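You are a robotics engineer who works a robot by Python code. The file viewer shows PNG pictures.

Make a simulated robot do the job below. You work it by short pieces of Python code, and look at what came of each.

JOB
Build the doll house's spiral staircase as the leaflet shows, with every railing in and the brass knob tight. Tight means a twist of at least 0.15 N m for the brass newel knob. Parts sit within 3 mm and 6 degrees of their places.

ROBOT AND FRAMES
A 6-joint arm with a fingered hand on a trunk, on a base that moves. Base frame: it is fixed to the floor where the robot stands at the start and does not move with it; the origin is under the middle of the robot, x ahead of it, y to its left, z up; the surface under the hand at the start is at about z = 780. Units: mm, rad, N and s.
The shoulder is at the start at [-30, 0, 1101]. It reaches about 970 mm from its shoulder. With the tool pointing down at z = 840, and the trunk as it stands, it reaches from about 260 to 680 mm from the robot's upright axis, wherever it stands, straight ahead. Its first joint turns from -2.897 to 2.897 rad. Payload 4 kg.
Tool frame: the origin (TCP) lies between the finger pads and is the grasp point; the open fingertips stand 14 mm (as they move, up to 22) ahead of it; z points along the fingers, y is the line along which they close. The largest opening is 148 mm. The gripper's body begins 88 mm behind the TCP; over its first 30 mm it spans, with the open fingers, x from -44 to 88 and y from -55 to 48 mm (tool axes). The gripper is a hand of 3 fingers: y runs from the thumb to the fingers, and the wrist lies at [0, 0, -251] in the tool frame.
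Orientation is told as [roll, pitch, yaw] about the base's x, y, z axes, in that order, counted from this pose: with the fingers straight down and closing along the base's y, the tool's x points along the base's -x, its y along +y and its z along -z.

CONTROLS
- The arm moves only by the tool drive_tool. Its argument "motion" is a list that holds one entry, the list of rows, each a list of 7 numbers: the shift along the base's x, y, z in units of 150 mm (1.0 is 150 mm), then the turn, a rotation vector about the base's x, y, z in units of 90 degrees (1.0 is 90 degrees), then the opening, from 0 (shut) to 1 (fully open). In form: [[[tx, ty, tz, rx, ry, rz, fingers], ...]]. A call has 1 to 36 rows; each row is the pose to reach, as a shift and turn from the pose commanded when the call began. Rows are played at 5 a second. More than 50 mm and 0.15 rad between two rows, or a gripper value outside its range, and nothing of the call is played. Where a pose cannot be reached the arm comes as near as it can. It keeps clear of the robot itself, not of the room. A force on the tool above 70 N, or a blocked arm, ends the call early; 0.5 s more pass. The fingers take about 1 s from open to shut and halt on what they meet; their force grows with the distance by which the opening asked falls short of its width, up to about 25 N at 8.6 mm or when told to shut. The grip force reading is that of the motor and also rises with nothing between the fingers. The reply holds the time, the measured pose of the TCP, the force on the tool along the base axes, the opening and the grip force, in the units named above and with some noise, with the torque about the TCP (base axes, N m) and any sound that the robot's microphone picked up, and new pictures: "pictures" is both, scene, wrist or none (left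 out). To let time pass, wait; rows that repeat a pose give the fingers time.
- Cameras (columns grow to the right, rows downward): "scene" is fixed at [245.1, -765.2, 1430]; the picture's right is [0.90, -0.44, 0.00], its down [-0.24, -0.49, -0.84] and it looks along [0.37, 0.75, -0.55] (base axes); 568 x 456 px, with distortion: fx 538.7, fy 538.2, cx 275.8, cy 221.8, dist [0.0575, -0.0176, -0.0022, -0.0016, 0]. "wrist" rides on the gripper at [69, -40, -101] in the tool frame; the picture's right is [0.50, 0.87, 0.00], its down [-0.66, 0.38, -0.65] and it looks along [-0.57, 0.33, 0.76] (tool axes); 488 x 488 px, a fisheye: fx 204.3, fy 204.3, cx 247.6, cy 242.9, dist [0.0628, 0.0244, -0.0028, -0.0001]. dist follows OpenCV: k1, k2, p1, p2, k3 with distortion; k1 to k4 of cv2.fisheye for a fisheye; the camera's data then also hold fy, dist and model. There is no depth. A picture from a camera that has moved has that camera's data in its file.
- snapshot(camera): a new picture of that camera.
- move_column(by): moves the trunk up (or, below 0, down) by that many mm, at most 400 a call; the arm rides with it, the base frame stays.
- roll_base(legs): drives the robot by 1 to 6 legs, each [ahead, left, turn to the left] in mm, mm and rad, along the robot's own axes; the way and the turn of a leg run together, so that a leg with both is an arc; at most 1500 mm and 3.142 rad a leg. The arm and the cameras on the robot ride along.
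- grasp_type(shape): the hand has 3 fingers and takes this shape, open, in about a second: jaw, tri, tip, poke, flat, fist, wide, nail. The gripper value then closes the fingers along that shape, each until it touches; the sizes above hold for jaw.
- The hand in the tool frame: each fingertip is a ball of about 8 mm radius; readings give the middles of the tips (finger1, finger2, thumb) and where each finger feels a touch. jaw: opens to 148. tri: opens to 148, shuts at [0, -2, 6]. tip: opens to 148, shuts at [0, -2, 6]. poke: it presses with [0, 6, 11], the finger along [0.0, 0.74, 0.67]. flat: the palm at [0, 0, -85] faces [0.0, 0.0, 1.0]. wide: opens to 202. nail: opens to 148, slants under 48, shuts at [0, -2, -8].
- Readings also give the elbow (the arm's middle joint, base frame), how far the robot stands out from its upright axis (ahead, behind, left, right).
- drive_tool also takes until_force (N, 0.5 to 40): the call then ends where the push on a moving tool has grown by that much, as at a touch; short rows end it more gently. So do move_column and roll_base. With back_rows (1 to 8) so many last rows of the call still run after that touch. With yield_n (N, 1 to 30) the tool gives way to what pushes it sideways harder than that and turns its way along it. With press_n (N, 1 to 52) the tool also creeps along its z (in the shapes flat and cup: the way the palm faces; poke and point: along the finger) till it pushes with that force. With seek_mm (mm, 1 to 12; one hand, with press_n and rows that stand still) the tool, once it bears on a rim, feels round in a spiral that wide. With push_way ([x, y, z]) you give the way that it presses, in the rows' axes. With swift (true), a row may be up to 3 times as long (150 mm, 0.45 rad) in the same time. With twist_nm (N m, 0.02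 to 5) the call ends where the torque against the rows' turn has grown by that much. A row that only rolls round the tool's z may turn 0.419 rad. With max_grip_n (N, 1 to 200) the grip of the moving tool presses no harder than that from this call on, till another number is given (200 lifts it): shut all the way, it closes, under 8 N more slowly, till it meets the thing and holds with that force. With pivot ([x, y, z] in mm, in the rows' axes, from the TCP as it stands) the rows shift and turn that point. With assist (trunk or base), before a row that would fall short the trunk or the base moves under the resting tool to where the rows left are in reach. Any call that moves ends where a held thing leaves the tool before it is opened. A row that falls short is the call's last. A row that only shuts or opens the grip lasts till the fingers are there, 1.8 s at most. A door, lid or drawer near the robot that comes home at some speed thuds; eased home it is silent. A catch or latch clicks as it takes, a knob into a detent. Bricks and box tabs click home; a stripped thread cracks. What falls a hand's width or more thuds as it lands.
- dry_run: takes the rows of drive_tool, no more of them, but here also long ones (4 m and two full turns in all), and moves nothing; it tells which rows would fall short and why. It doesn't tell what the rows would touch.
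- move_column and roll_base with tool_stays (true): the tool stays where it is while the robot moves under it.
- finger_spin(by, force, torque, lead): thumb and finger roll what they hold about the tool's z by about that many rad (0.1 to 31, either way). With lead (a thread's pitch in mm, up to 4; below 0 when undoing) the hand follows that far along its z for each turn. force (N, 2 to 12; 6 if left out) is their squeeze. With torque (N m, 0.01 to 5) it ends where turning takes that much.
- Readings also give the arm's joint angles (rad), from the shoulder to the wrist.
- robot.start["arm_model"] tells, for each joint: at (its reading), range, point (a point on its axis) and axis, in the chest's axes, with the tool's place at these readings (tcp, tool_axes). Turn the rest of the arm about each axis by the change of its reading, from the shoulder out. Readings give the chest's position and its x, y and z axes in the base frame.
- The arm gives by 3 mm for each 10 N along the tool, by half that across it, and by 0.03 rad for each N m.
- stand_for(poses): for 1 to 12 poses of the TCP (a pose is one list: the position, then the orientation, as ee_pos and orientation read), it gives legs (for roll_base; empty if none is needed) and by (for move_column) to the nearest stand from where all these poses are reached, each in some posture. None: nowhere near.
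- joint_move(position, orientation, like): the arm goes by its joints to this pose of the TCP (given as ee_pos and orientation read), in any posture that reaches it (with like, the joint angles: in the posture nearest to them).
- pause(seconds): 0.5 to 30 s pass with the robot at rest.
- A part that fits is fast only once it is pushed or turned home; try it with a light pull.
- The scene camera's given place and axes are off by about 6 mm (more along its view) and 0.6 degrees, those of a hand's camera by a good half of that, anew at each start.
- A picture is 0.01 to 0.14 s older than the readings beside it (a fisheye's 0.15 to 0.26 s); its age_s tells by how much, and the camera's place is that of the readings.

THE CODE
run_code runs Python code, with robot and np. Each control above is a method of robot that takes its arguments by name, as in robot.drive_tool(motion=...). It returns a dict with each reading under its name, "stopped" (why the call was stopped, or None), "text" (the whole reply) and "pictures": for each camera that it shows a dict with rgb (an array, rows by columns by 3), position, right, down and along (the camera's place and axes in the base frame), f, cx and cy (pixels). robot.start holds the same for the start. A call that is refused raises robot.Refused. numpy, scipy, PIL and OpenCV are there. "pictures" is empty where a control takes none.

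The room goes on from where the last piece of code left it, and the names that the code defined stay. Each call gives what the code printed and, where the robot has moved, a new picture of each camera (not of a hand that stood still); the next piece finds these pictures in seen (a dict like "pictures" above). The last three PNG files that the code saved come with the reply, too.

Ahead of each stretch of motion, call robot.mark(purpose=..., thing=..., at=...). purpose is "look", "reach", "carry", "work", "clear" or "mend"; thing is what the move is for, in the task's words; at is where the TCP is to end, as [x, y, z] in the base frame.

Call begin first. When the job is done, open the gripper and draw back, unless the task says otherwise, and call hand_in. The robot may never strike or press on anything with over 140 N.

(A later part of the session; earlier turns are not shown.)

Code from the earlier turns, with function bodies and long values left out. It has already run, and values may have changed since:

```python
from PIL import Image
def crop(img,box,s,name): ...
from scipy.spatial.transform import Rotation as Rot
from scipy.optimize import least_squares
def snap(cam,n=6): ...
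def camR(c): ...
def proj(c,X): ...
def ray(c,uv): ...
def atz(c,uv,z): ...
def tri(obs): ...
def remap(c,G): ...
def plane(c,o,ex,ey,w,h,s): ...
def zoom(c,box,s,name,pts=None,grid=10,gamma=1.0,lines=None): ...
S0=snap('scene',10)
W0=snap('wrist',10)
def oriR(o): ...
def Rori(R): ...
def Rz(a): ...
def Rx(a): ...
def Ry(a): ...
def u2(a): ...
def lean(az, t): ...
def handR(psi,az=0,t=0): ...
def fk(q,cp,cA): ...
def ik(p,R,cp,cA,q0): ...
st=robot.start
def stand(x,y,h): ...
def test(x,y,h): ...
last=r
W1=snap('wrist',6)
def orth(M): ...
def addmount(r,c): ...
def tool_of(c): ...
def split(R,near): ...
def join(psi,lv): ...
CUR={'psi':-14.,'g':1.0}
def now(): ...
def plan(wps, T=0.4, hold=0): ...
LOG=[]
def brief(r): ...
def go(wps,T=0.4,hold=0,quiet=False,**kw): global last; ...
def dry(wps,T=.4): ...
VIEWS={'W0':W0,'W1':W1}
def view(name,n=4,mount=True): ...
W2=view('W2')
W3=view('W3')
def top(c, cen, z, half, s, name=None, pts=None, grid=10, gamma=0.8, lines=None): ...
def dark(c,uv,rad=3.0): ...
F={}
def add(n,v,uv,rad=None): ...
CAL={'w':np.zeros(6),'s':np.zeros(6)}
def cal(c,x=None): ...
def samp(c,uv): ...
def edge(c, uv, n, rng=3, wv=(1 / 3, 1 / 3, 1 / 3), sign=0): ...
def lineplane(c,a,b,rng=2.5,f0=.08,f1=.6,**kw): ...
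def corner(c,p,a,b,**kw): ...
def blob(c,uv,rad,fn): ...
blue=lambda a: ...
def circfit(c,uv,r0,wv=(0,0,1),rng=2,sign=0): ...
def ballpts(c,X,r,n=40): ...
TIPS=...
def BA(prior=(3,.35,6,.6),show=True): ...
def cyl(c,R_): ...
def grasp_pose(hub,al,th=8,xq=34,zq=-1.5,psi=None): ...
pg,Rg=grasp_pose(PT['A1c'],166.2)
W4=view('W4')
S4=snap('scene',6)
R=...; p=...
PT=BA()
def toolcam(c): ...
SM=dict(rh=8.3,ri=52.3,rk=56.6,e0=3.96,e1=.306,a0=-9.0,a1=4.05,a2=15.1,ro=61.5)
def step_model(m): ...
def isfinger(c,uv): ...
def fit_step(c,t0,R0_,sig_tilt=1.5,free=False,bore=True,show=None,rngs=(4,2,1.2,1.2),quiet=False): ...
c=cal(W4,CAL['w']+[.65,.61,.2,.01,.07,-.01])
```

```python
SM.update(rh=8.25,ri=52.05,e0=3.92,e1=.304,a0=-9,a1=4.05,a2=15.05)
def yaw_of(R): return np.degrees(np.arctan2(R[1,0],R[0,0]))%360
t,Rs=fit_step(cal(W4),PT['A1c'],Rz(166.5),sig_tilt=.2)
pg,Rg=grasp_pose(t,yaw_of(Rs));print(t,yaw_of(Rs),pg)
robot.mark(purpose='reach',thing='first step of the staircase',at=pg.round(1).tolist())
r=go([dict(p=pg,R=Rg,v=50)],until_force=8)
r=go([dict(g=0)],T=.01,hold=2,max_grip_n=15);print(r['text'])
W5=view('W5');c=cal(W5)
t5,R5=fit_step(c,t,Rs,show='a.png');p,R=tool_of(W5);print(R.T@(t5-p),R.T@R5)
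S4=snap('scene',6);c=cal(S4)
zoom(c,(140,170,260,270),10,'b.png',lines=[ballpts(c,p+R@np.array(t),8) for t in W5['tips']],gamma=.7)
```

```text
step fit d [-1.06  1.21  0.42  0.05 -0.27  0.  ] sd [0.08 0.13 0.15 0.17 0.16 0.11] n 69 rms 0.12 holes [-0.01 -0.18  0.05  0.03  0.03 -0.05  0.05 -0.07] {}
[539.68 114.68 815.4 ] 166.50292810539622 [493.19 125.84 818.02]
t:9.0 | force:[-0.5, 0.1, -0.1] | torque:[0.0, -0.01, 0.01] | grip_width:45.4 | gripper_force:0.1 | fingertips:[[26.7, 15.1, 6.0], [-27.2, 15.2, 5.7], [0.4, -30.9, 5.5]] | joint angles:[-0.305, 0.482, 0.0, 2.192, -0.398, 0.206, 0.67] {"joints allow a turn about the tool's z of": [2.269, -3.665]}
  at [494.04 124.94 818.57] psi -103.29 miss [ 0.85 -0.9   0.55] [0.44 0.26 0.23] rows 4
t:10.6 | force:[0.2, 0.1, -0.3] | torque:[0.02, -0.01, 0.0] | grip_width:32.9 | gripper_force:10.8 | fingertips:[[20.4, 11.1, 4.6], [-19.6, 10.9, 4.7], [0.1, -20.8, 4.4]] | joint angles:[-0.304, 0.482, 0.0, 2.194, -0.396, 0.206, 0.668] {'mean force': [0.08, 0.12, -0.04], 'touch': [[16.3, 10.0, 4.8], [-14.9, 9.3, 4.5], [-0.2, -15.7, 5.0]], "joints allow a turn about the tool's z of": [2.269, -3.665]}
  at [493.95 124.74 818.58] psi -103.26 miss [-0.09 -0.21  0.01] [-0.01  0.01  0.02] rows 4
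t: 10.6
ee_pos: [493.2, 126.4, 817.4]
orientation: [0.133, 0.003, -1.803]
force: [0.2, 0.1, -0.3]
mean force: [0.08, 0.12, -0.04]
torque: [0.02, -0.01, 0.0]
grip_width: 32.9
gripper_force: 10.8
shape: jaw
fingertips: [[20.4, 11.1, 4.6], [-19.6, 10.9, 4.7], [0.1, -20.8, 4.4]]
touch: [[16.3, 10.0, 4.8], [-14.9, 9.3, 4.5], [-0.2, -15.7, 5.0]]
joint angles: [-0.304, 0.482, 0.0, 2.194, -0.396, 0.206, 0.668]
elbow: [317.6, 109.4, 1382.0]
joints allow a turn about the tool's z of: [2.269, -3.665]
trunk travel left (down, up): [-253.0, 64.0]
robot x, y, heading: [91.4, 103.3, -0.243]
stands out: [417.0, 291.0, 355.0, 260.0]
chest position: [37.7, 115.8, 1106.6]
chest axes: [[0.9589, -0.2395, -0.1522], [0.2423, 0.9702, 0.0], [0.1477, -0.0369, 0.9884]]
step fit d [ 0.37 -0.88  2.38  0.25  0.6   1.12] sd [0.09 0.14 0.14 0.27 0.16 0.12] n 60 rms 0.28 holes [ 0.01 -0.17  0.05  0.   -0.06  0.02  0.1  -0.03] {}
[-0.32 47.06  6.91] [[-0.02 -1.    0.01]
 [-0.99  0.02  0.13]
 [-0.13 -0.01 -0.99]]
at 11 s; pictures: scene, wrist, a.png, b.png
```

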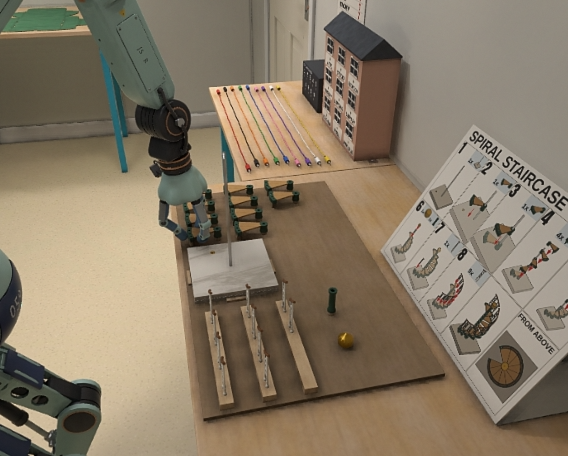

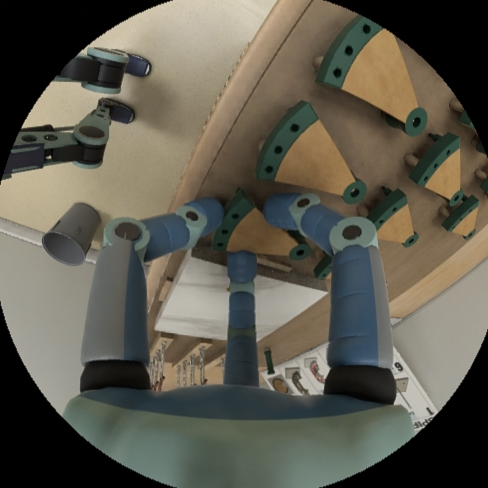

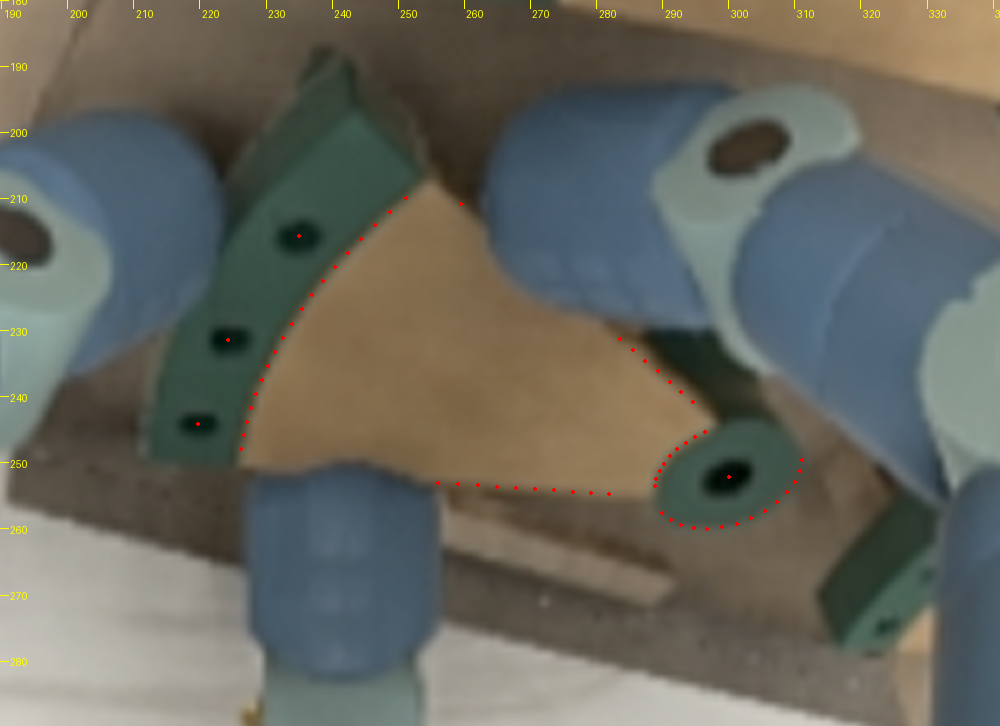

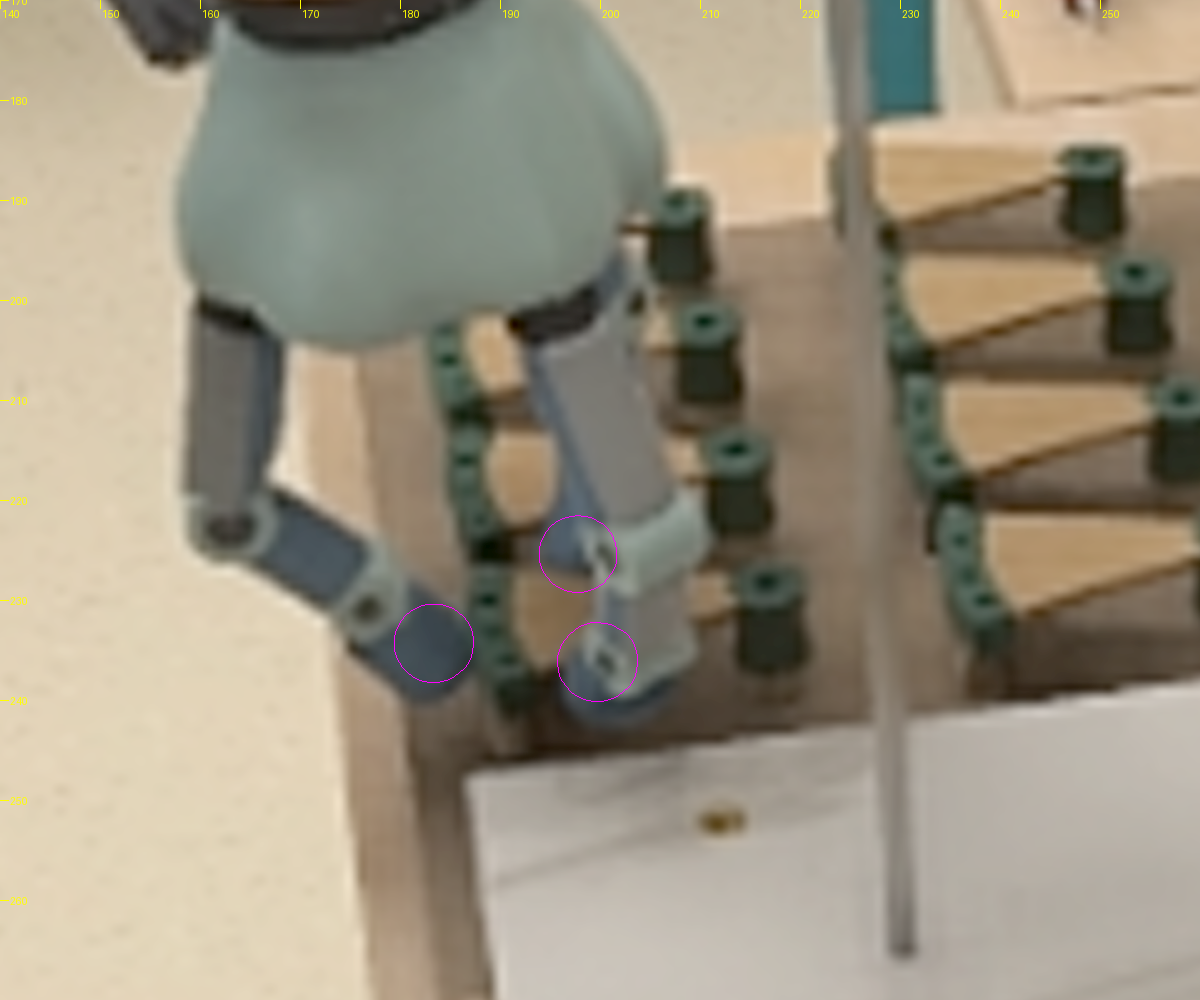

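```python
def track(v,names,shift=(0,0),dx=None):
    W=VIEWS[v];c=cal(W,CAL['w']+(0 if dx is None else dx))
    for n in names:
        u=proj(c,PT[n])+shift;sc=c['f']/np.linalg.norm(PT[n]-c['position'])
        if np.hypot(u[0]-244,u[1]-244)>246 or isfinger(W,u[None])[0]: continue
        if n in('A2c','A3c'): continue
        add(n,v,u,max(2,sc*(2.7 if n[2]=='h' else 4)))
def pnp(v,names=None,sig=(1.,.2)):
    W=VIEWS[v];names=[n for n in F if v in F[n] and n in PT and (names is None or n in names)]
    X=np.array([PT[n] for n in names]);U=np.array([F[n][v] for n in names])
    s=least_squares(lambda x:np.r_[(proj(cal(W,CAL['w']+x),X)-U).ravel()/.12,x/np.repeat(sig,3)],np.zeros(6),loss='soft_l1')
    C=orth(camR(W));print(v,len(names),'rms',(.12*np.sqrt((s.fun[:-6]**2).mean())).round(2),'dpos',C.T@s.x[:3],'drot',-C.T@s.x[3:]);return s.x
NS=['A2h0','A2h1','A2h2','A3h1','A3h2','B2h0','B2h1','B3h0','B3h1','B3h2','B3c','C1c']
track('W5',NS);d5=pnp('W5');track('W5',NS,dx=d5);d5=pnp('W5')
for v in('W2','W3','W4'): pnp(v)
for r,W in zip([LOG[0],LOG[1],LOG[2],LOG[4]],(W2,W3,W4,W5)):
    p,R=tool_of(W);a,b,_,_=fk(r['joint angles'],np.array(r['chest position']),r['chest axes'])
    print('cam',p,'ee',np.array(r['ee_pos'])-p,np.degrees(Rot.from_matrix(oriR(r['orientation'])@R.T).as_rotvec()),'fk',a-p,np.degrees(Rot.from_matrix(b@R.T).as_rotvec()))
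print([ (r['ee_pos'],r['orientation']) for r in LOG[-2:]])
```

```text
W5 12 rms 0.1 dpos [-0.13  0.33 -0.77] drot [-0.07 -0.08  0.06]
W5 12 rms 0.1 dpos [-0.14  0.34 -0.77] drot [-0.07 -0.08  0.06]
W2 28 rms 0.08 dpos [-0.34 -0.21  0.44] drot [-0.15 -0.12  0.01]
W3 24 rms 0.07 dpos [-0.68  0.62  0.14] drot [ 0.06 -0.11  0.13]
W4 20 rms 0.05 dpos [ 0.76 -0.38  0.38] drot [-0.02  0.04 -0.06]
cam [415.23 -58.78 949.09] ee [ 0.97 -0.52  0.51] [-0.03 -0.03  0.01] fk [1.5  0.63 0.82] [-0.03 -0.05  0.06]
cam [484.85 127.07 874.53] ee [-0.35  1.53  1.07] [0.05 0.03 0.05] fk [-0.63  1.01  0.25] [0.02 0.16 0.05]
cam [493.23 125.85 834.34] ee [ 0.17 -1.25 -0.64] [ 0.1   0.01 -0.06] fk [0.86 0.4  1.31] [ 0.01  0.08 -0.06]
cam [493.83 125.01 818.38] ee [-0.63  1.39 -0.98] [-0.14  0.04 -0.05] fk [-0.05  0.73 -0.28] [-0.09  0.02 -0.  ]
[([493.2, 126.6, 817.4], [0.133, 0.005, -1.804]), ([493.2, 126.4, 817.4], [0.133, 0.003, -1.803])]
at 11 s; pictures: none, as the robot has not moved
```

```python
def fkr(r): return fk(r['joint angles'],np.array(r['chest position']),orth(np.array(r['chest axes'])))[:2]
RB=dict(robot.start)
RD={'W0':st,'W2':LOG[0],'W3':LOG[1],'W4':LOG[2],'W5':LOG[4],'W1':{'joint angles':st['joint angles'],'chest position':[36.2,113.8,1106.4],'chest axes':[[0.9591,-0.2391,-0.1516],[0.242,0.9703,0.0009],[0.1469,-0.0375,0.9884]]}}
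mp=[];mR=[]
for v,r in RD.items():
    W=VIEWS[v];p,R=fkr(r);R=orth(R);W['tp']=p;W['tR']=R;mp.append(R.T@(W['position']-p));mR.append(orth(camR(W))@R)
print(np.array(mp));MP=np.mean(mp,0);MR=orth(np.mean(mR,0))
def setcam(W):
    W['given']=(W['position'],camR(W));W['position']=W['tp']+W['tR']@MP;W['right'],W['down'],W['along']=MR@W['tR'].T
for v in RD: setcam(VIEWS[v])
def tool_of(c): return c['tp'],c['tR']
def now():
    p,R=fkr(last);R=orth(R);CUR['p']=p;CUR['R']=R;CUR['psi']=split(R,CUR['psi'])[0];return p,R
def view(name,n=4):
    c=snap('wrist',n);VIEWS[name]=c;c['tips']=last.get('fingertips');c['tp'],c['tR']=now();setcam(c);return c
LOOSE={k:(.25,.06) for k in('W0','W3','W4','W5')};LOOSE['W1']=(1,.15);LOOSE['W2']=(.8,.15)
TIPS.append(('W4',W4,[(287,204.7),(242.3,263),(195,204)],1.5))
PT=BA()
for n in ['A1c','A2c','sock','m0','m1','m2','m3']: print(n,PT[n])
print('centre',np.mean([PT[f'm{i}'] for i in range(4)],0),[np.linalg.norm(PT[f'm{i}']-PT[f'm{(i+1)%4}']).round(2) for i in range(4)])
print('cam in tool',toolcam(W5)['position'])
# pole as a line in three views
def pole_pts(c,foot,zs,lean_=(0,0),rad=2.75):
    Q=np.array([[foot[0]+lean_[0]*(z-foot[2]),foot[1]+lean_[1]*(z-foot[2]),z] for z in zs]);uv=proj(c,Q);t=proj(c,Q+[0,0,.5])-uv;t/=np.linalg.norm(t,axis=1)[:,None];n=np.stack([-t[:,1],t[:,0]],1)
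    d=c['position']-Q;e=np.cross(d,[0,0,1]);e/=np.linalg.norm(e,axis=1)[:,None];w=np.abs(((proj(c,Q+rad*e)-uv)*n).sum(1))
    return Q,uv,n,w
def strip(c,foot,z0,z1,half=12,s=6):
    d=c['position']-foot;e=np.cross(d,[0,0,1]);e/=-np.linalg.norm(e)
    return plane(c,np.array([foot[0],foot[1],z1])-half*e,e,(0,0,-1),2*half,z1-z0,s)
PF=np.mean([PT[f'm{i}'] for i in range(4)],0)
im=np.hstack([strip(cal(c),PF,800,1060,s=5) for c in (S0,W0,W1,W2)]);im[:,60::120]=(255,0,0);Image.fromarray(im).save('a.png')
im=np.hstack([strip(cal(c),PF,1010,1060,s=16) for c in (S0,W0)]);im[::80,190:194]=(255,0,0);im[::80,574:578]=(255,0,0);Image.fromarray(im).save('b.png')
```

```text
[[  69.06  -40.9  -102.71]
 [  68.67  -41.   -100.83]
 [  67.68  -38.89 -101.01]
 [  67.83  -40.59 -100.23]
 [  67.62  -39.22 -101.83]
 [  69.38  -38.95 -101.36]]
w [ 3.72  0.    7.81  0.05 -0.07  0.2 ] +- [0.46 0.42 0.83 0.07 0.08 0.08]
s [ 2.29 -0.08 -1.95 -0.01  0.26  0.15] +- [1.8  1.5  2.05 0.08 0.1  0.09]
W2 28 0.09 0.35 [-0.6  -0.46 -0.35  0.02  0.13  0.05]
W3 24 0.08 0.26 [ 0.12  0.09 -0.28 -0.01 -0.13 -0.06]
S0 25 0.13 0.44 
W4 20 0.06 0.15 [-0.21 -0.13  0.49 -0.    0.09  0.04]
W5 12 0.06 0.13 [ 0.09  0.07 -0.06  0.   -0.02  0.02]
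W0 16 0.2 0.54 [-0.04  0.02 -0.04  0.01  0.01 -0.  ]
W1 14 0.21 0.55 [ 2.06  0.44  3.44  0.02  0.01 -0.1 ]
tipsW3 3 1.18 1.96 [-0.34  0.54  0.95 -1.96 -1.35  1.18]
tipsW0 3 0.97 1.76 [ 1.15 -0.78  0.27 -1.76 -0.18  0.7 ]
tipsS0 3 0.55 0.83 [ 0.83 -0.04 -0.46  0.44  0.18 -0.83]
tipsW4 3 0.68 1.32 [ 0.56 -0.22 -0.4  -1.32  0.41  0.58]
A1c [540.62 114.33 814.9 ]
A2c [553.16 167.88 814.9 ]
sock [506.71  51.2  808.03]
m0 [431.52 -59.48 808.08]
m1 [578.72 -94.52 808.02]
m2 [613.72  53.43 808.03]
m3 [466.74  87.94 807.98]
centre [522.68  -3.16 808.03] [np.float64(151.32), np.float64(152.03), np.float64(150.98), np.float64(151.57)]
cam in tool [ 65.81 -34.15 -95.42]
at 11 s; pictures: a.png, b.png
```

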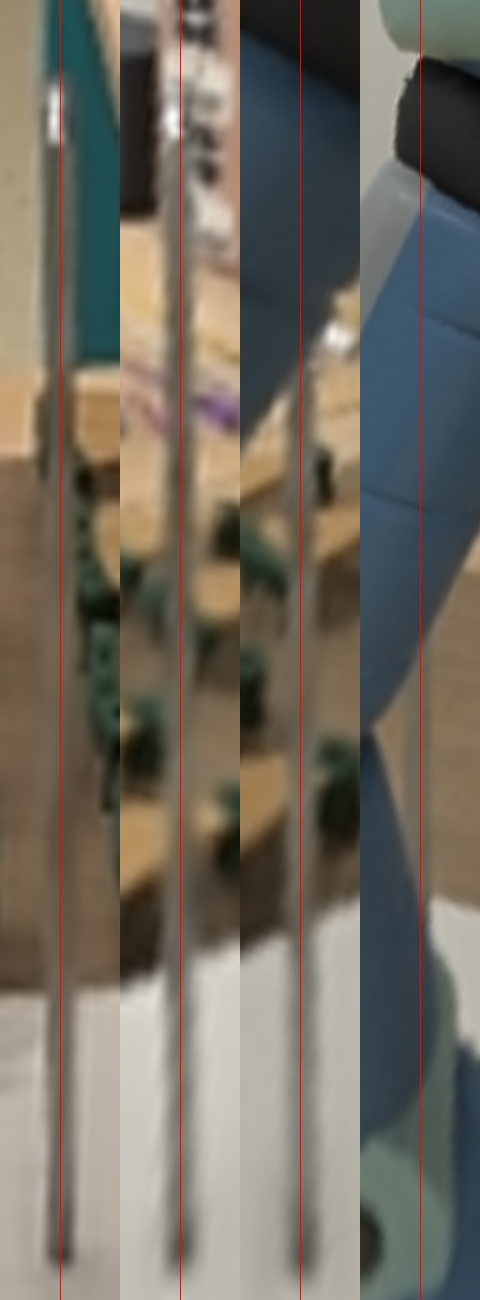

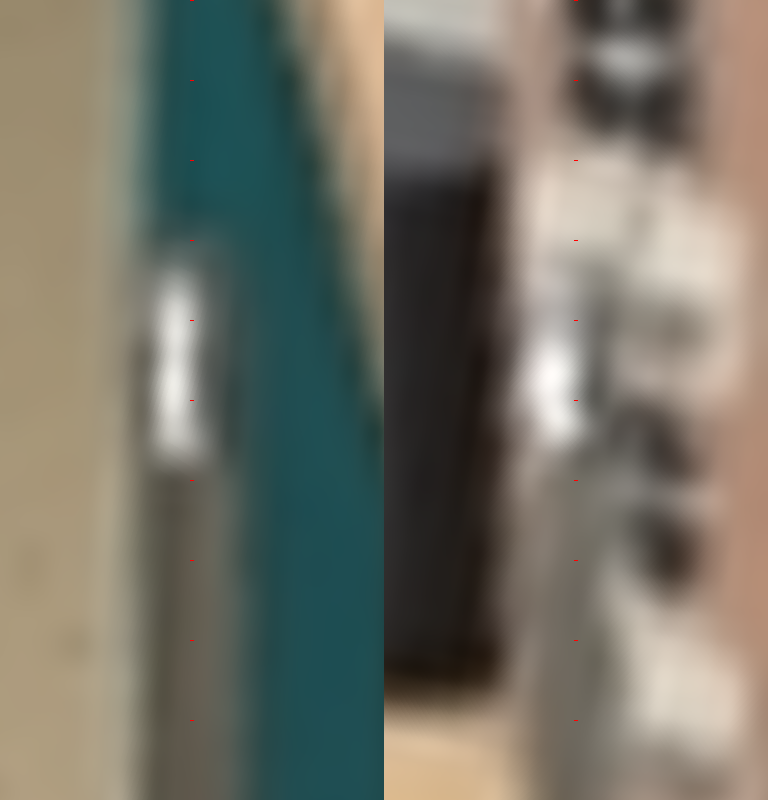

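```python
POLE=np.array([522.7,-3.2,0.]);ZTIP=1044.5;ZM=808.0;AL0=121.4
tS,RS=fit_step(toolcam(W5),np.array([-.3,47,7.]),tool_of(W5)[1].T@R5);print(tS)
def hand_for(t,Rw,tS,RS):
    R=Rw@RS.T;return t-R@tS,R
def hubwp(xy,z,al,**k):
    p,R=hand_for(np.array([xy[0],xy[1],z]),Rz(al),tS,RS);return dict(p=p,R=R,**k)
p,R=now()
w1=hubwp(POLE+32*u2(92),ZTIP+3,AL0,psi=-148)
robot.mark(purpose='carry',thing='first step of the staircase',at=w1['p'].round(1).tolist())
r=go([dict(p=p+[0,0,32],v=60),w1],hold=2)
W6=view('W6');tS,RS=fit_step(toolcam(W6),tS,RS,show='b.png');print(tS)
c=cal(W6);zoom(c,(190,130,370,330),6,'a.png',pts=proj(c,[POLE+[0,0,z] for z in list(np.arange(ZM,ZTIP,10))+[ZTIP]]+[PT[k] for k in('m0','m1','m2','m3','sock')]),gamma=.8)
S6=snap('scene',6);c=cal(S6);p,R=now()
zoom(c,(180,110,260,190),12,'c.png',pts=proj(c,[p+R@tS,POLE+[0,0,ZTIP]]),gamma=.7)
```

```text
step fit d [ 0.26 -0.08  0.5   0.04  0.06  0.08] sd [0.12 0.1  0.14 0.27 0.16 0.12] n 60 rms 0.28 holes [ 0.01 -0.16  0.03  0.   -0.05  0.02  0.09 -0.05] {}
[-0.04 46.92  7.5 ]
t:13.3 | force:[0.2, 0.3, 0.6] | torque:[-0.01, 0.01, -0.01] | grip_width:32.3 | gripper_force:10.6 | fingertips:[[19.9, 12.2, 5.0], [-19.6, 10.9, 4.7], [0.1, -20.8, 4.4]] | joint angles:[-0.232, 0.04, 0.0, 1.981, -0.176, 0.904, 1.127] {'mean force': [-0.17, -0.03, -0.07], 'touch': [[15.0, 9.5, 4.9], [-14.1, 9.7, 4.8], [0.7, -15.4, 5.5]], "joints allow a turn about the tool's z of": [1.745, -4.014]}
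  at [ 499.18   69.41 1050.38] psi -149.55 miss [ 1.63 -0.33  1.35] [-0.03 -0.03  0.06] rows 13
step fit d [-0.54  0.46 -0.47 -0.74  0.57 -0.53] sd [0.13 0.1  0.15 0.29 0.18 0.13] n 51 rms 0.31 holes [-0.03 -0.11 -0.01  0.09  0.04  0.01  0.05 -0.16] {}
[-0.58 47.38  7.03]
at 13 s; pictures: scene, wrist, b.png, a.png, c.png
```

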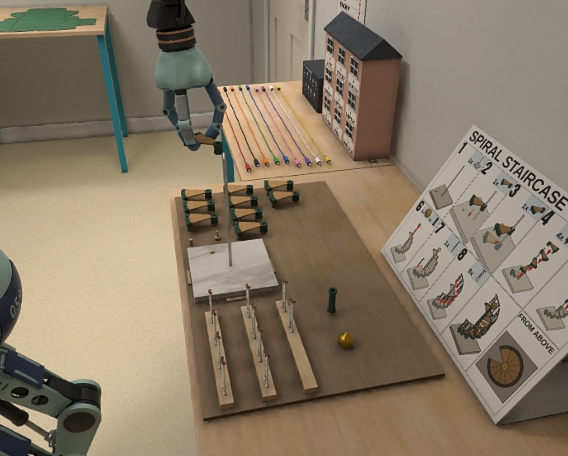

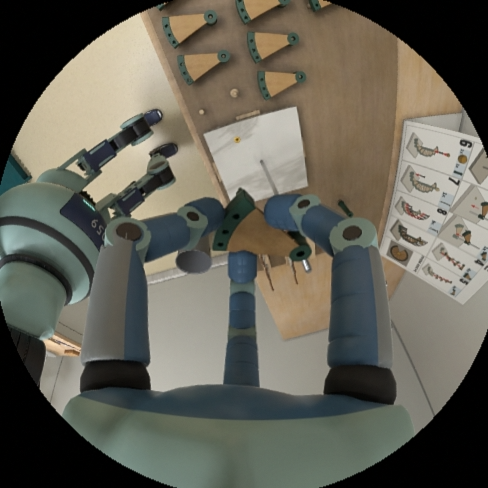

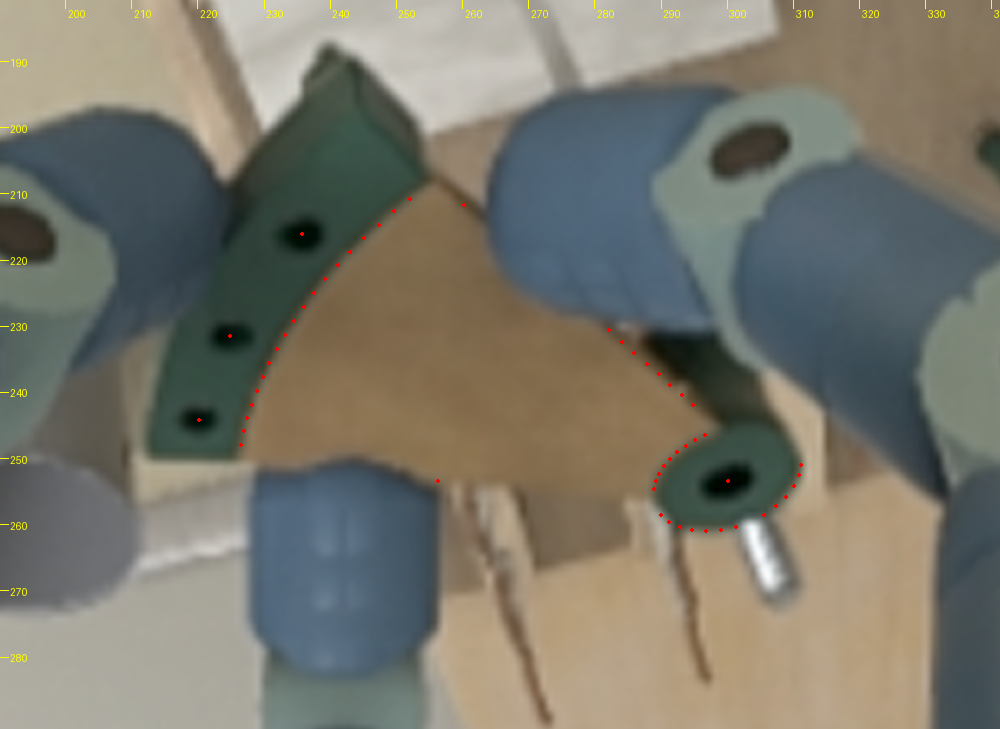

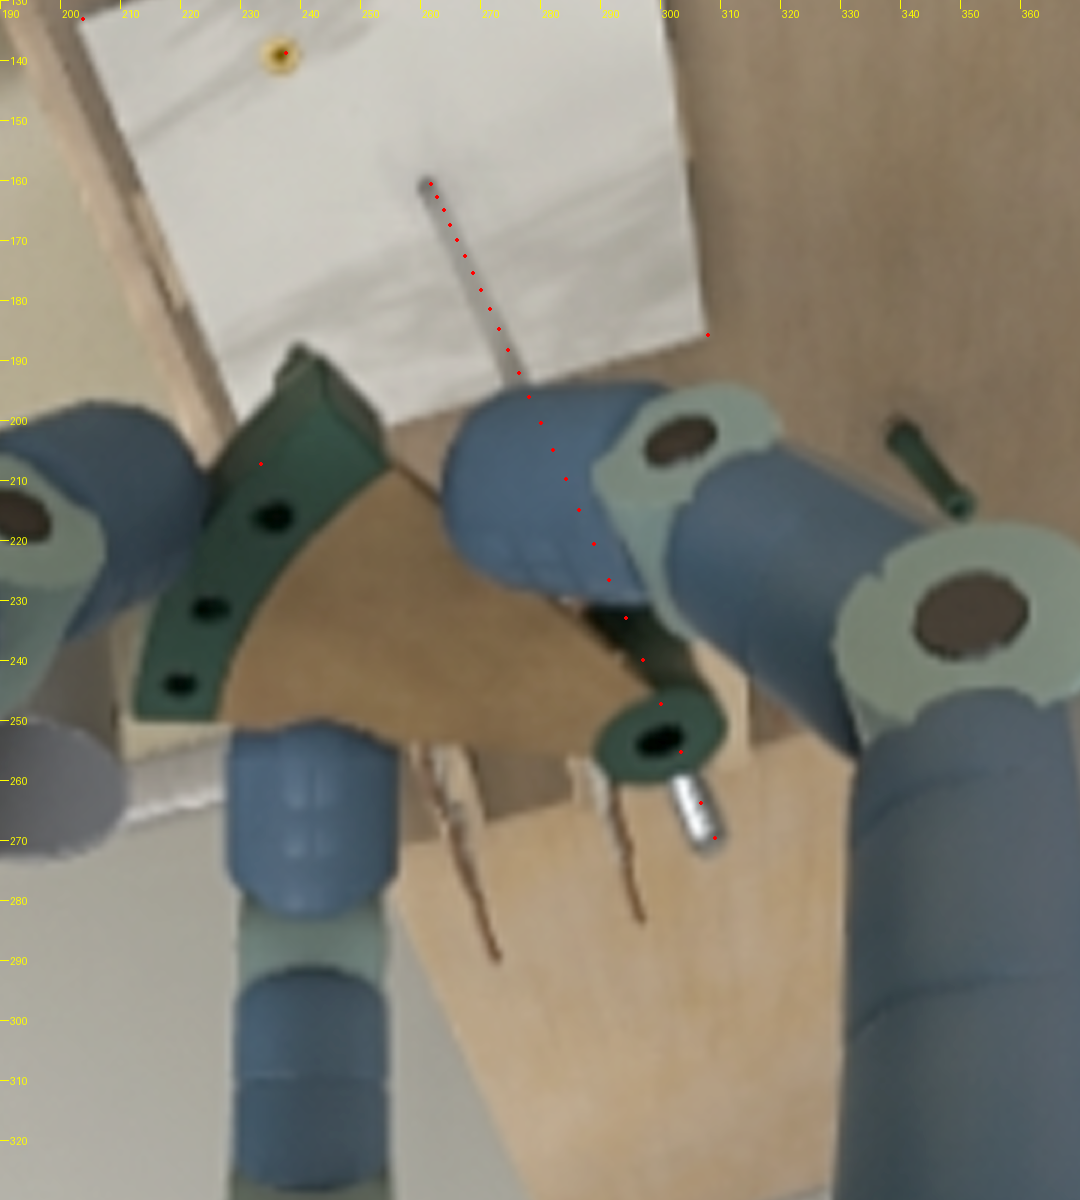

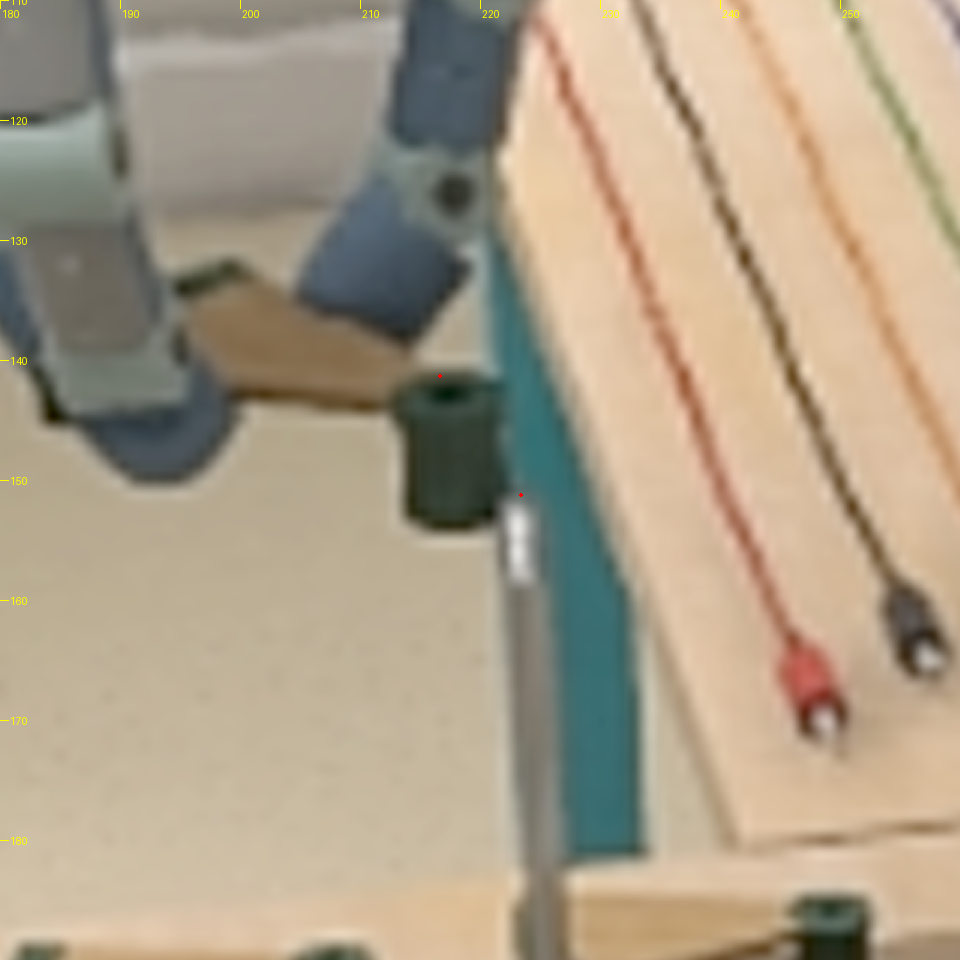

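```python
c=cal(W6);sh=np.array([-.9,.3])
for i in(1,2,3):
    q=proj(c,np.array([PT[f'm{i}'],PT[f'm{(i-1)%4}'],PT[f'm{(i+1)%4}']]))+sh
    F[f'm{i}']['W6']=corner(W6,*q,f1=.45,wv=(0,0,1))
F['sock']['W6']=blob(W6,proj(c,PT['sock'])+sh,5,blue)
track('W6',['A2h0','A2h1','A2h2','A3h1','A3h2','B2h0','B2h1','B3h0','B3h1','B3h2','B3c','B2c','B1c'],shift=sh)
d6=pnp('W6')
def pole_meas(c,W,xy,zs,rad=3.,wv=(1/3,1/3,1/3),verbose=False):
    # middle of the pole in the picture at heights zs
    Q,uv,n,w=pole_pts(c,np.array([xy[0],xy[1],0]),zs,rad=rad);s=np.arange(-8,8.01,.25)
    return Q,uv,n,w,samp(W,uv[:,None,:]+s[None,:,None]*n[:,None,:])
c=cal(W6,CAL['w']+d6)
im=np.hstack([strip(c,POLE,1010,1060,s=16),strip(cal(S6),POLE,1010,1060,s=16)]);im[::80,190:194]=(255,0,0);im[::80,574:578]=(255,0,0);im[::10,192]=(255,0,0);Image.fromarray(im).save('a.png')
im=np.hstack([strip(c,POLE,790,930,s=8),strip(cal(S6),POLE,790,930,s=8)]);im[::10,96]=(255,0,0);im[::10,288]=(255,0,0);Image.fromarray(im).save('b.png')
hub_s=dark(S6,(217.4,142.6),1.8);print(hub_s)
kc=toolcam(W6);Xc=camR(kc)@(tS-kc['position']);Xw=c['position']+camR(c).T@Xc;print(Xw,proj(cal(S6),Xw),p+R@tS)
g=W6['given'];print('given cam - fk cam',g[0]-W6['position'],'ee-fk',np.array(last['ee_pos'])-p)
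```

```text
Traceback (most recent call last):
  File "code22", line 7, in <module>
    track('W6',['A2h0','A2h1','A2h2','A3h1','A3h2','B2h0','B2h1','B3h0','B3h1','B3h2','B3c','B2c','B1c'],shift=sh)
    ~~~~~^^^^^^^^^^^^^^^^^^^^^^^^^^^^^^^^^^^^^^^^^^^^^^^^^^^^^^^^^^^^^^^^^^^^^^^^^^^^^^^^^^^^^^^^^^^^^^^^^^^^^^^^^
  File "code19", line 5, in track
    u=proj(c,PT[n])+shift;sc=c['f']/np.linalg.norm(PT[n]-c['position'])
             ~~^^^
KeyError: 'B1c'
at 13 s; pictures: none, as the robot has not moved
```

```python
d6=pnp('W6')
c=cal(W6,CAL['w']+d6)
im=np.hstack([strip(c,POLE,1010,1060,s=16),strip(cal(S6),POLE,1010,1060,s=16)]);im[::80,190:194]=(255,0,0);im[::80,574:578]=(255,0,0);im[::10,192]=(255,0,0);Image.fromarray(im).save('a.png')
im=np.hstack([strip(c,POLE,790,930,s=8),strip(cal(S6),POLE,790,930,s=8)]);im[::10,96]=(255,0,0);im[::10,288]=(255,0,0);Image.fromarray(im).save('b.png')
hub_s=dark(S6,(217.4,142.6),1.8);print(hub_s)
kc=toolcam(W6);Xc=camR(kc)@(tS-kc['position']);Xw=c['position']+camR(c).T@Xc;print(Xw,proj(cal(S6),Xw),p+R@tS)
g=W6['given'];print('given cam - fk cam',g[0]-W6['position'],'ee-fk',np.array(last['ee_pos'])-p)
```

```text
W6 15 rms 0.59 dpos [ 1.8   1.27 -1.53] drot [-0.26  0.02 -0.08]
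[217.32 142.76]
[ 524.59   28.73 1048.4 ] [217.44 141.48] [ 522.99   27.86 1049.41]
given cam - fk cam [-0.15 -0.71 -1.02] ee-fk [ 0.42 -1.01 -1.58]
at 13 s; pictures: a.png, b.png
```

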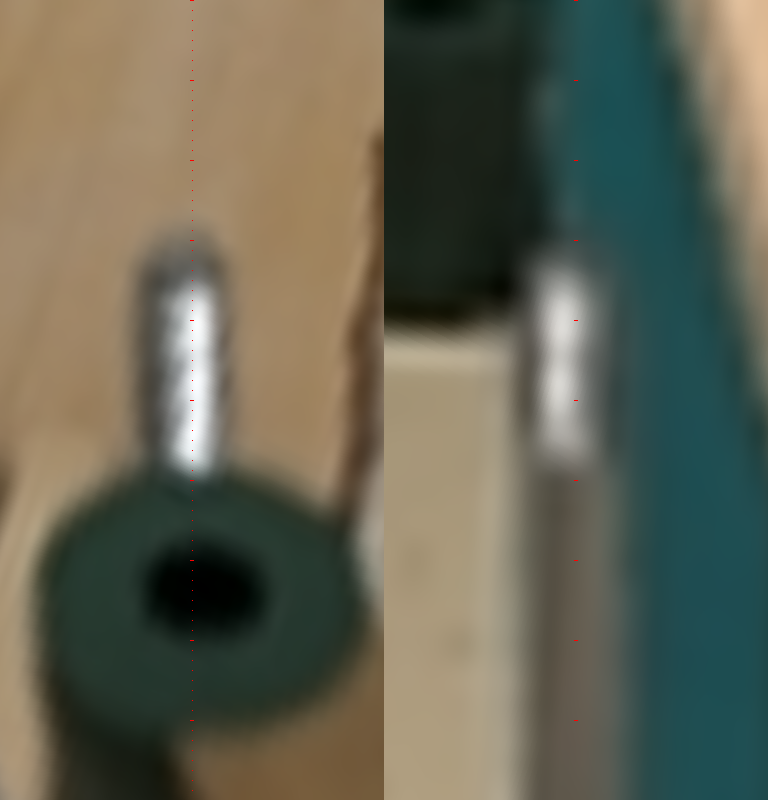

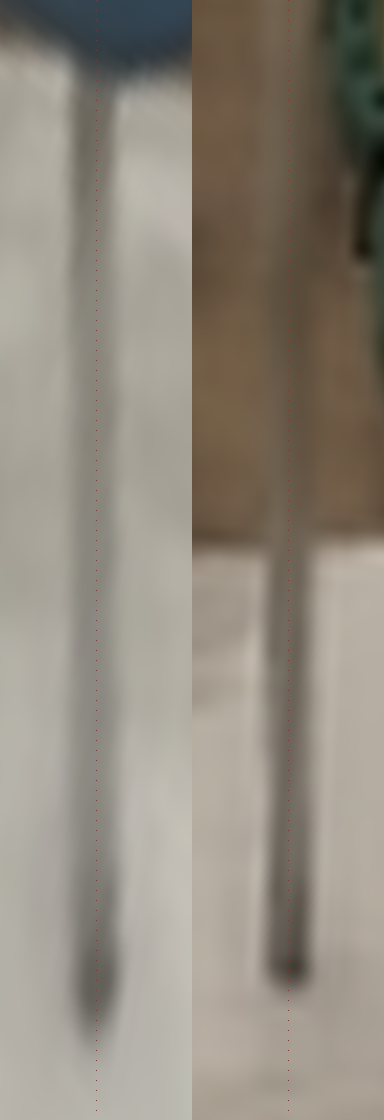

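```python
c=cal(W6,CAL['w']+d6)
for n in F:
    if 'W6' in F[n] and n in PT: print(n,F[n]['W6']-proj(c,PT[n]))
zoom(c,(150,0,340,200),6,'a.png',pts=[F[n]['W6'] for n in F if 'W6' in F[n]],gamma=.8)
```

```text
A2h0 [-0.75  0.21]
A2h1 [-0.49 -0.1 ]
A2h2 [-0.95  0.3 ]
A3h1 [-0.02  0.02]
A3h2 [0.17 0.12]
B2h0 [-0.03  0.1 ]
B2h1 [ 0.14 -0.  ]
B2c [ 0.83 -0.23]
B3h0 [ 2.38 -1.35]
B3h1 [0.17 0.31]
B3h2 [-0.06  0.26]
sock [-0.05 -0.14]
m1 [ 0.08 -0.1 ]
m2 [ 0.01 -0.06]
m3 [-0.19 -0.16]
at 13 s; pictures: a.png
```

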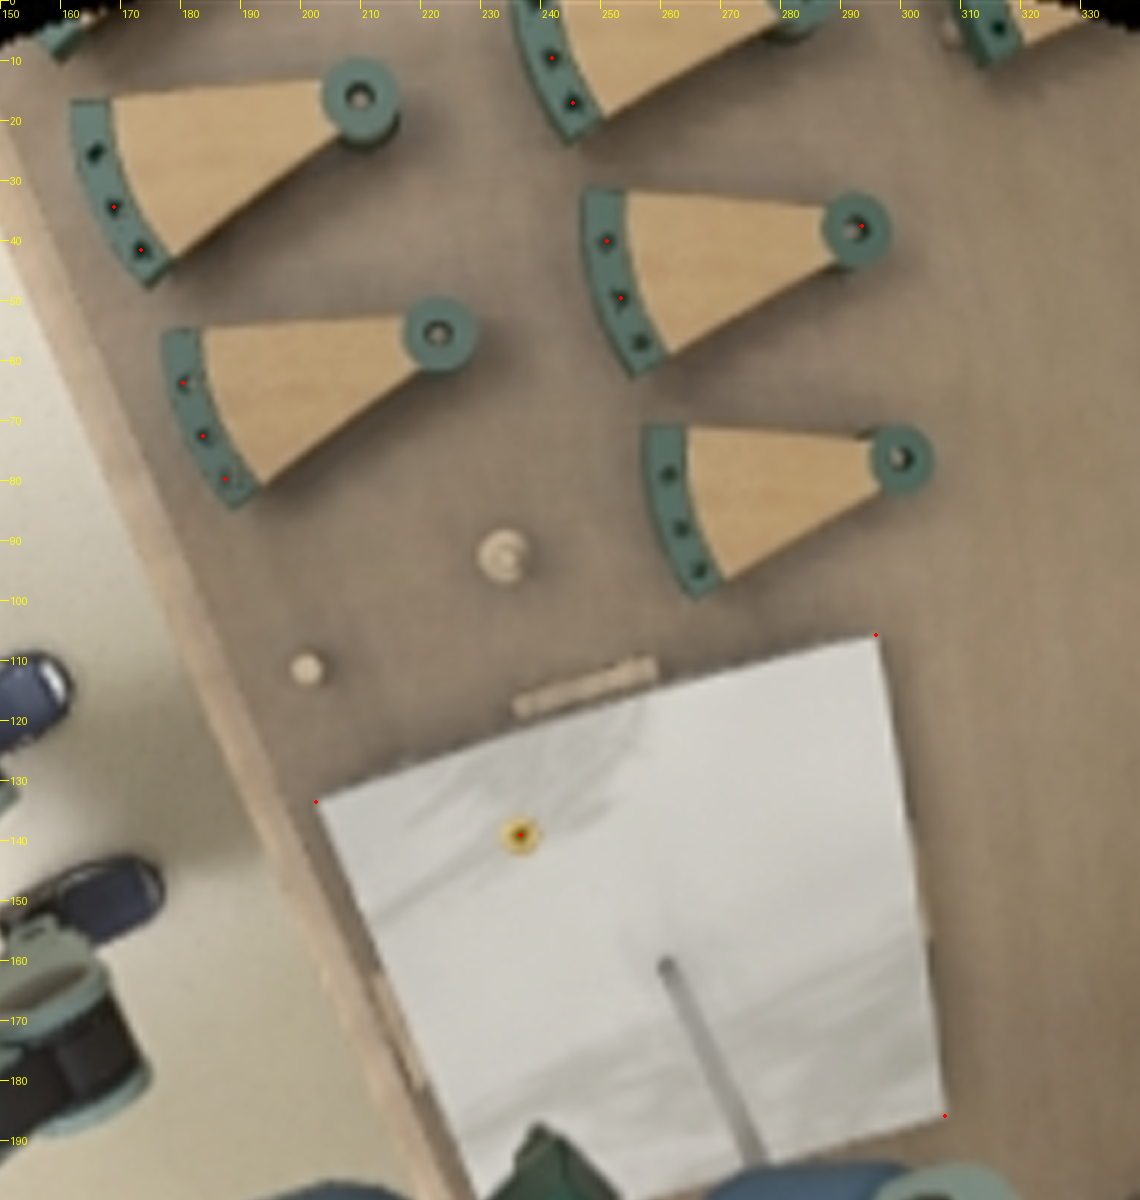

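```python
for n in('A2h0','A2h1','A2h2','B3h0','B2c'): F[n].pop('W6')
for n,uv,r0 in[('A2c',(223,55.7),6),('A3c',(210,16.3),6.5),('B2c',(292.7,38.3),5.9),('B1c',(300.2,76.5),5.5)]:
    F[n]['W6']=circfit(W6,uv,r0,(1,0,0),sign=1,rng=1.5)[0]
def onstrip(c,xy,dx,z):
    d=c['position']-xy;e=np.cross(d,[0,0,1]);e/=-np.linalg.norm(e);return proj(c,np.array([xy[0],xy[1],z])+dx*e)
F['tip']={'W6':onstrip(cal(W6,CAL['w']+d6),POLE,-.5,1041.9),'S0':onstrip(cal(S0),POLE,-.25,1041),'W0':onstrip(cal(W0),POLE,-.25,1040.5)}
HAND=[('W6',Xc,hub_s)]
LOOSE={k:(.5,.08) for k in('W0','W3','W4','W5','W6')};LOOSE['W1']=(2,.15);LOOSE['W2']=(.8,.15)
def BA(prior=(3.5,.35,6,.6)):
    names=[n for n in F if len(F[n])>=2];X0=np.array([tri([(cal(VIEWS[v]),u) for v,u in F[n].items()])[0] for n in names])
    obs={}
    for i,n in enumerate(names):
        for v,u in F[n].items(): obs.setdefault(v,[]).append((i,u,.45 if n[0]=='k' else .3 if n=='tip' else .15))
    vs=[v for v in obs if v[0]=='W'];TP=[]
    for v,W,uv,sg in TIPS:
        p,R=tool_of(W);TP.append((v,p+np.array(W['tips'])@R.T,np.array(uv),sg))
    def f(x,det=False):
        X=x[12+6*len(vs):].reshape(-1,3);res=[x[:3]/prior[0],x[3:6]/prior[1],x[6:9]/prior[2],x[9:12]/prior[3]];D={};CC={}
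        for v,o in obs.items():
            if v[0]=='W':
                dx=x[12+6*vs.index(v):][:6];c=cal(VIEWS[v],x[:6]+dx);res.append(dx/np.repeat(LOOSE.get(v,[.5,.08]),3))
            else: c=cal(VIEWS[v],x[6:12])
            CC[v]=c;e=proj(c,X[[a[0] for a in o]])-np.array([a[1] for a in o]);D[v]=e;res.append((e/np.array([a[2] for a in o])[:,None]).ravel())
        for v,Q,uv,sg in TP:
            e=proj(cal(VIEWS[v],x[:6] if v[0]=='W' else x[6:12]),Q)-uv;D['tips'+v]=e;res.append(e.ravel()/sg)
        for v,Xc_,uv in HAND:
            e=proj(CC['S0'],CC[v]['position']+camR(CC[v]).T@Xc_)-uv;D['thand'+v]=e[None];res.append(e/.2)
        for grp in (['m0','m1','m2','m3','sock'],[n for n in names if n[0] in'ABC'],[n for n in names if n[0]=='k' and n[1]!='k']):
            z=X[[names.index(n) for n in grp],2];res.append((z-z.mean())/.15)
        res.append((X[names.index('tip')]-X[[names.index(f'm{i}') for i in range(4)]].mean(0))[:2]/.2)
        return D if det else np.concatenate(res)
    s=least_squares(f,np.r_[CAL['w'],CAL['s'],np.zeros(6*len(vs)),X0.ravel()],loss='soft_l1',f_scale=2,x_scale='jac')
    CAL['w']=s.x[:6];CAL['s']=s.x[6:12];cov=np.linalg.inv(s.jac.T@s.jac)
    print('w',CAL['w'],'+-',np.sqrt(np.diag(cov))[:6]);print('s',CAL['s'],'+-',np.sqrt(np.diag(cov))[6:12])
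    for v in vs: VIEWS[v]['dx']=s.x[12+6*vs.index(v):][:6]
    for v,e in f(s.x,True).items(): print(v,len(e),np.sqrt((e**2).mean()).round(2),np.abs(e).max().round(2),(orth(camR(VIEWS[v])).T@VIEWS[v]['dx'][:3],-orth(camR(VIEWS[v])).T@VIEWS[v]['dx'][3:]) if v in vs else e.ravel() if v[0]=='t' else '')
    return dict(zip(names,s.x[12+6*len(vs):].reshape(-1,3)))
PT=BA()
for n in ['A2c','sock','tip']: print(n,PT[n])
print('centre',np.mean([PT[f'm{i}'] for i in range(4)],0),[np.linalg.norm(PT[f'm{i}']-PT[f'm{(i+1)%4}']).round(2) for i in range(4)])
print([np.linalg.norm(PT[s_+h]-PT[s_+'c']).round(2) for s_ in('A1','A2','B3') for h in('h0','h1','h2')])
print('cam in tool',toolcam(W5)['position'])
c=cal(W6,CAL['w']+W6['dx']);print('hub',c['position']+camR(c).T@Xc)
```

```text
w [ 3.62 -0.18  7.94  0.05 -0.13  0.17] +- [0.43 0.4  0.73 0.06 0.09 0.08]
s [ 2.77 -2.76 -3.34  0.11  0.29  0.17] +- [1.61 1.24 1.96 0.06 0.09 0.08]
W2 28 0.09 0.37 (array([-0.72,  0.36, -0.11]), array([-0.2 ,  0.04, -0.07]))
W3 24 0.07 0.2 (array([-0.11,  0.08,  0.31]), array([ 0.03, -0.14,  0.06]))
S0 27 0.14 0.45 
W4 20 0.07 0.2 (array([-0.21, -0.37, -0.35]), array([-0.02,  0.08, -0.03]))
W5 12 0.06 0.15 (array([-0.02, -0.04,  0.29]), array([-0.02,  0.02,  0.04]))
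W6 15 0.32 1.19 (array([ 0.58, -0.  , -0.96]), array([ 0.02, -0.1 , -0.01]))
W0 17 0.22 0.63 (array([ 0.06, -0.01,  0.46]), array([-0.01, -0.04,  0.01]))
W1 14 0.21 0.56 (array([ 2.11,  3.58, -1.93]), array([-0.04, -0.01, -0.1 ]))
tipsW3 3 1.2 1.68 [-0.31  0.8   0.9  -1.68 -1.47  1.46]
tipsW0 3 0.94 1.51 [ 1.24 -0.55  0.22 -1.51 -0.43  0.95]
tipsS0 3 0.78 1.21 [ 1.18  0.77 -0.37  1.21  0.28  0.11]
tipsW4 3 0.64 1.03 [ 0.58  0.05 -0.45 -1.03  0.31  0.87]
thandW6 1 0.28 0.4 [-0.04 -0.4 ]
A2c [552.97 167.86 815.01]
sock [506.6   51.56 808.19]
tip [ 522.58   -2.88 1041.99]
centre [522.65  -2.77 808.17] [np.float64(151.45), np.float64(151.71), np.float64(150.91), np.float64(151.4)]
[np.float64(56.61), np.float64(56.73), np.float64(56.69), np.float64(56.49), np.float64(56.51), np.float64(56.59), np.float64(56.56), np.float64(56.55), np.float64(56.62)]
cam in tool [ 65.8  -34.26 -95.2 ]
hub [ 523.78   27.91 1048.21]
at 13 s; pictures: none, as the robot has not moved
```

```python
_sm=step_model
def step_model(m):
    Ps,Ns,K,H=_sm(m);keep=~((K=='e')&(Ps[:,1]<0));return Ps[keep],Ns[keep],K[keep],H
tS5,RS5=fit_step(toolcam(W5),tS,RS,sig_tilt=3);tS,RS=fit_step(toolcam(W6),tS,RS,sig_tilt=3)
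p,R=now();print(tS5,tS,'tilt',np.degrees((W5['tR']@RS5)[:2,2]),np.degrees((R@RS)[:2,2]),yaw_of(R@RS))
POLE=np.array([522.6,-2.82,0]);ZM=808.2;ZTIP=1044.7
c=cal(W6,CAL['w']+W6['dx']);kc=toolcam(W6);Xw=c['position']+camR(c).T@(camR(kc)@(tS-kc['position']));OFF=Xw-(p+R@tS);print(Xw,OFF)
d=PT['sock']-POLE;AL0=np.degrees(np.arctan2(d[1],d[0]))+15;print(AL0)
w1=hubwp(POLE+20*u2(92)-OFF,ZTIP+23-OFF[2],AL0,v=70);w2=hubwp(POLE-OFF,ZTIP+23-OFF[2],AL0,v=60)
robot.mark(purpose='carry',thing='first step of the staircase',at=w2['p'].round(1).tolist())
r=go([w1,w2],T=.3,hold=2)
W7=view('W7');tS,RS=fit_step(toolcam(W7),tS,RS,sig_tilt=3);p,R=now();print('hub by fk',p+R@tS+OFF)
c=cal(W7);zoom(c,(190,90,370,290),6,'a.png',pts=proj(c,[POLE-OFF+[0,0,z] for z in list(np.arange(ZM,ZTIP,10))+[ZTIP]]+[PT[k]-OFF for k in('m0','m1','m2','m3','sock')]),gamma=.8)
S7=snap('scene',8);im=strip(cal(S7),POLE,1020,1080,s=16,half=25);im=(255*(im/255.)**.6).astype(np.uint8);im[::80,396:404]=(255,0,0);im[::10,400]=(255,0,0);Image.fromarray(im).save('b.png')
```

```text
step fit d [ 0.42 -0.34  0.81  0.51 -0.31  0.65] sd [0.12 0.1  0.14 0.26 0.18 0.13] n 52 rms 0.12 holes [-0.06 -0.06  0.04  0.04 -0.01 -0.04  0.01  0.03] {}
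step fit d [-0.    0.03  0.21 -0.08  0.12  0.02] sd [0.13 0.11 0.15 0.29 0.19 0.14] n 42 rms 0.13 holes [-0.05 -0.09  0.    0.07  0.05 -0.01  0.01 -0.09] {}
[-0.16 47.04  7.84] [-0.59 47.4   7.24] tilt [-0.61  0.25] [-1.09  0.19] 120.94036739199396
[ 523.73   27.84 1048.19] [ 0.72  0.03 -1.01]
121.39350923601525
t:14.8 | force:[-1.0, -0.6, -0.1] | torque:[0.01, 0.02, -0.02] | grip_width:32.3 | gripper_force:10.5 | fingertips:[[19.9, 12.2, 5.0], [-19.6, 10.9, 4.7], [0.1, -20.8, 4.4]] | joint angles:[-0.152, 0.03, 0.0, 1.932, -0.148, 0.972, 1.014] {'mean force': [0.13, -0.32, 0.04], 'touch': [[14.8, 10.1, 4.6], [-14.4, 10.5, 5.5], [-0.3, -14.8, 5.7]], "joints allow a turn about the tool's z of": [1.92, -4.014]}
  at [ 497.5    38.03 1068.58] psi -148.96 miss [-0.25 -0.53 -1.9 ] [-0.23  0.2   0.07] rows 7
step fit d [-0.09  0.16  0.44 -0.17  0.08  0.3 ] sd [0.13 0.11 0.15 0.28 0.18 0.14] n 43 rms 0.12 holes [-0.04 -0.07 -0.01  0.03  0.05 -0.01  0.01 -0.07] {}
hub by fk [ 522.42   -3.56 1065.46]
at 15 s; pictures: scene, wrist, a.png, b.png
```

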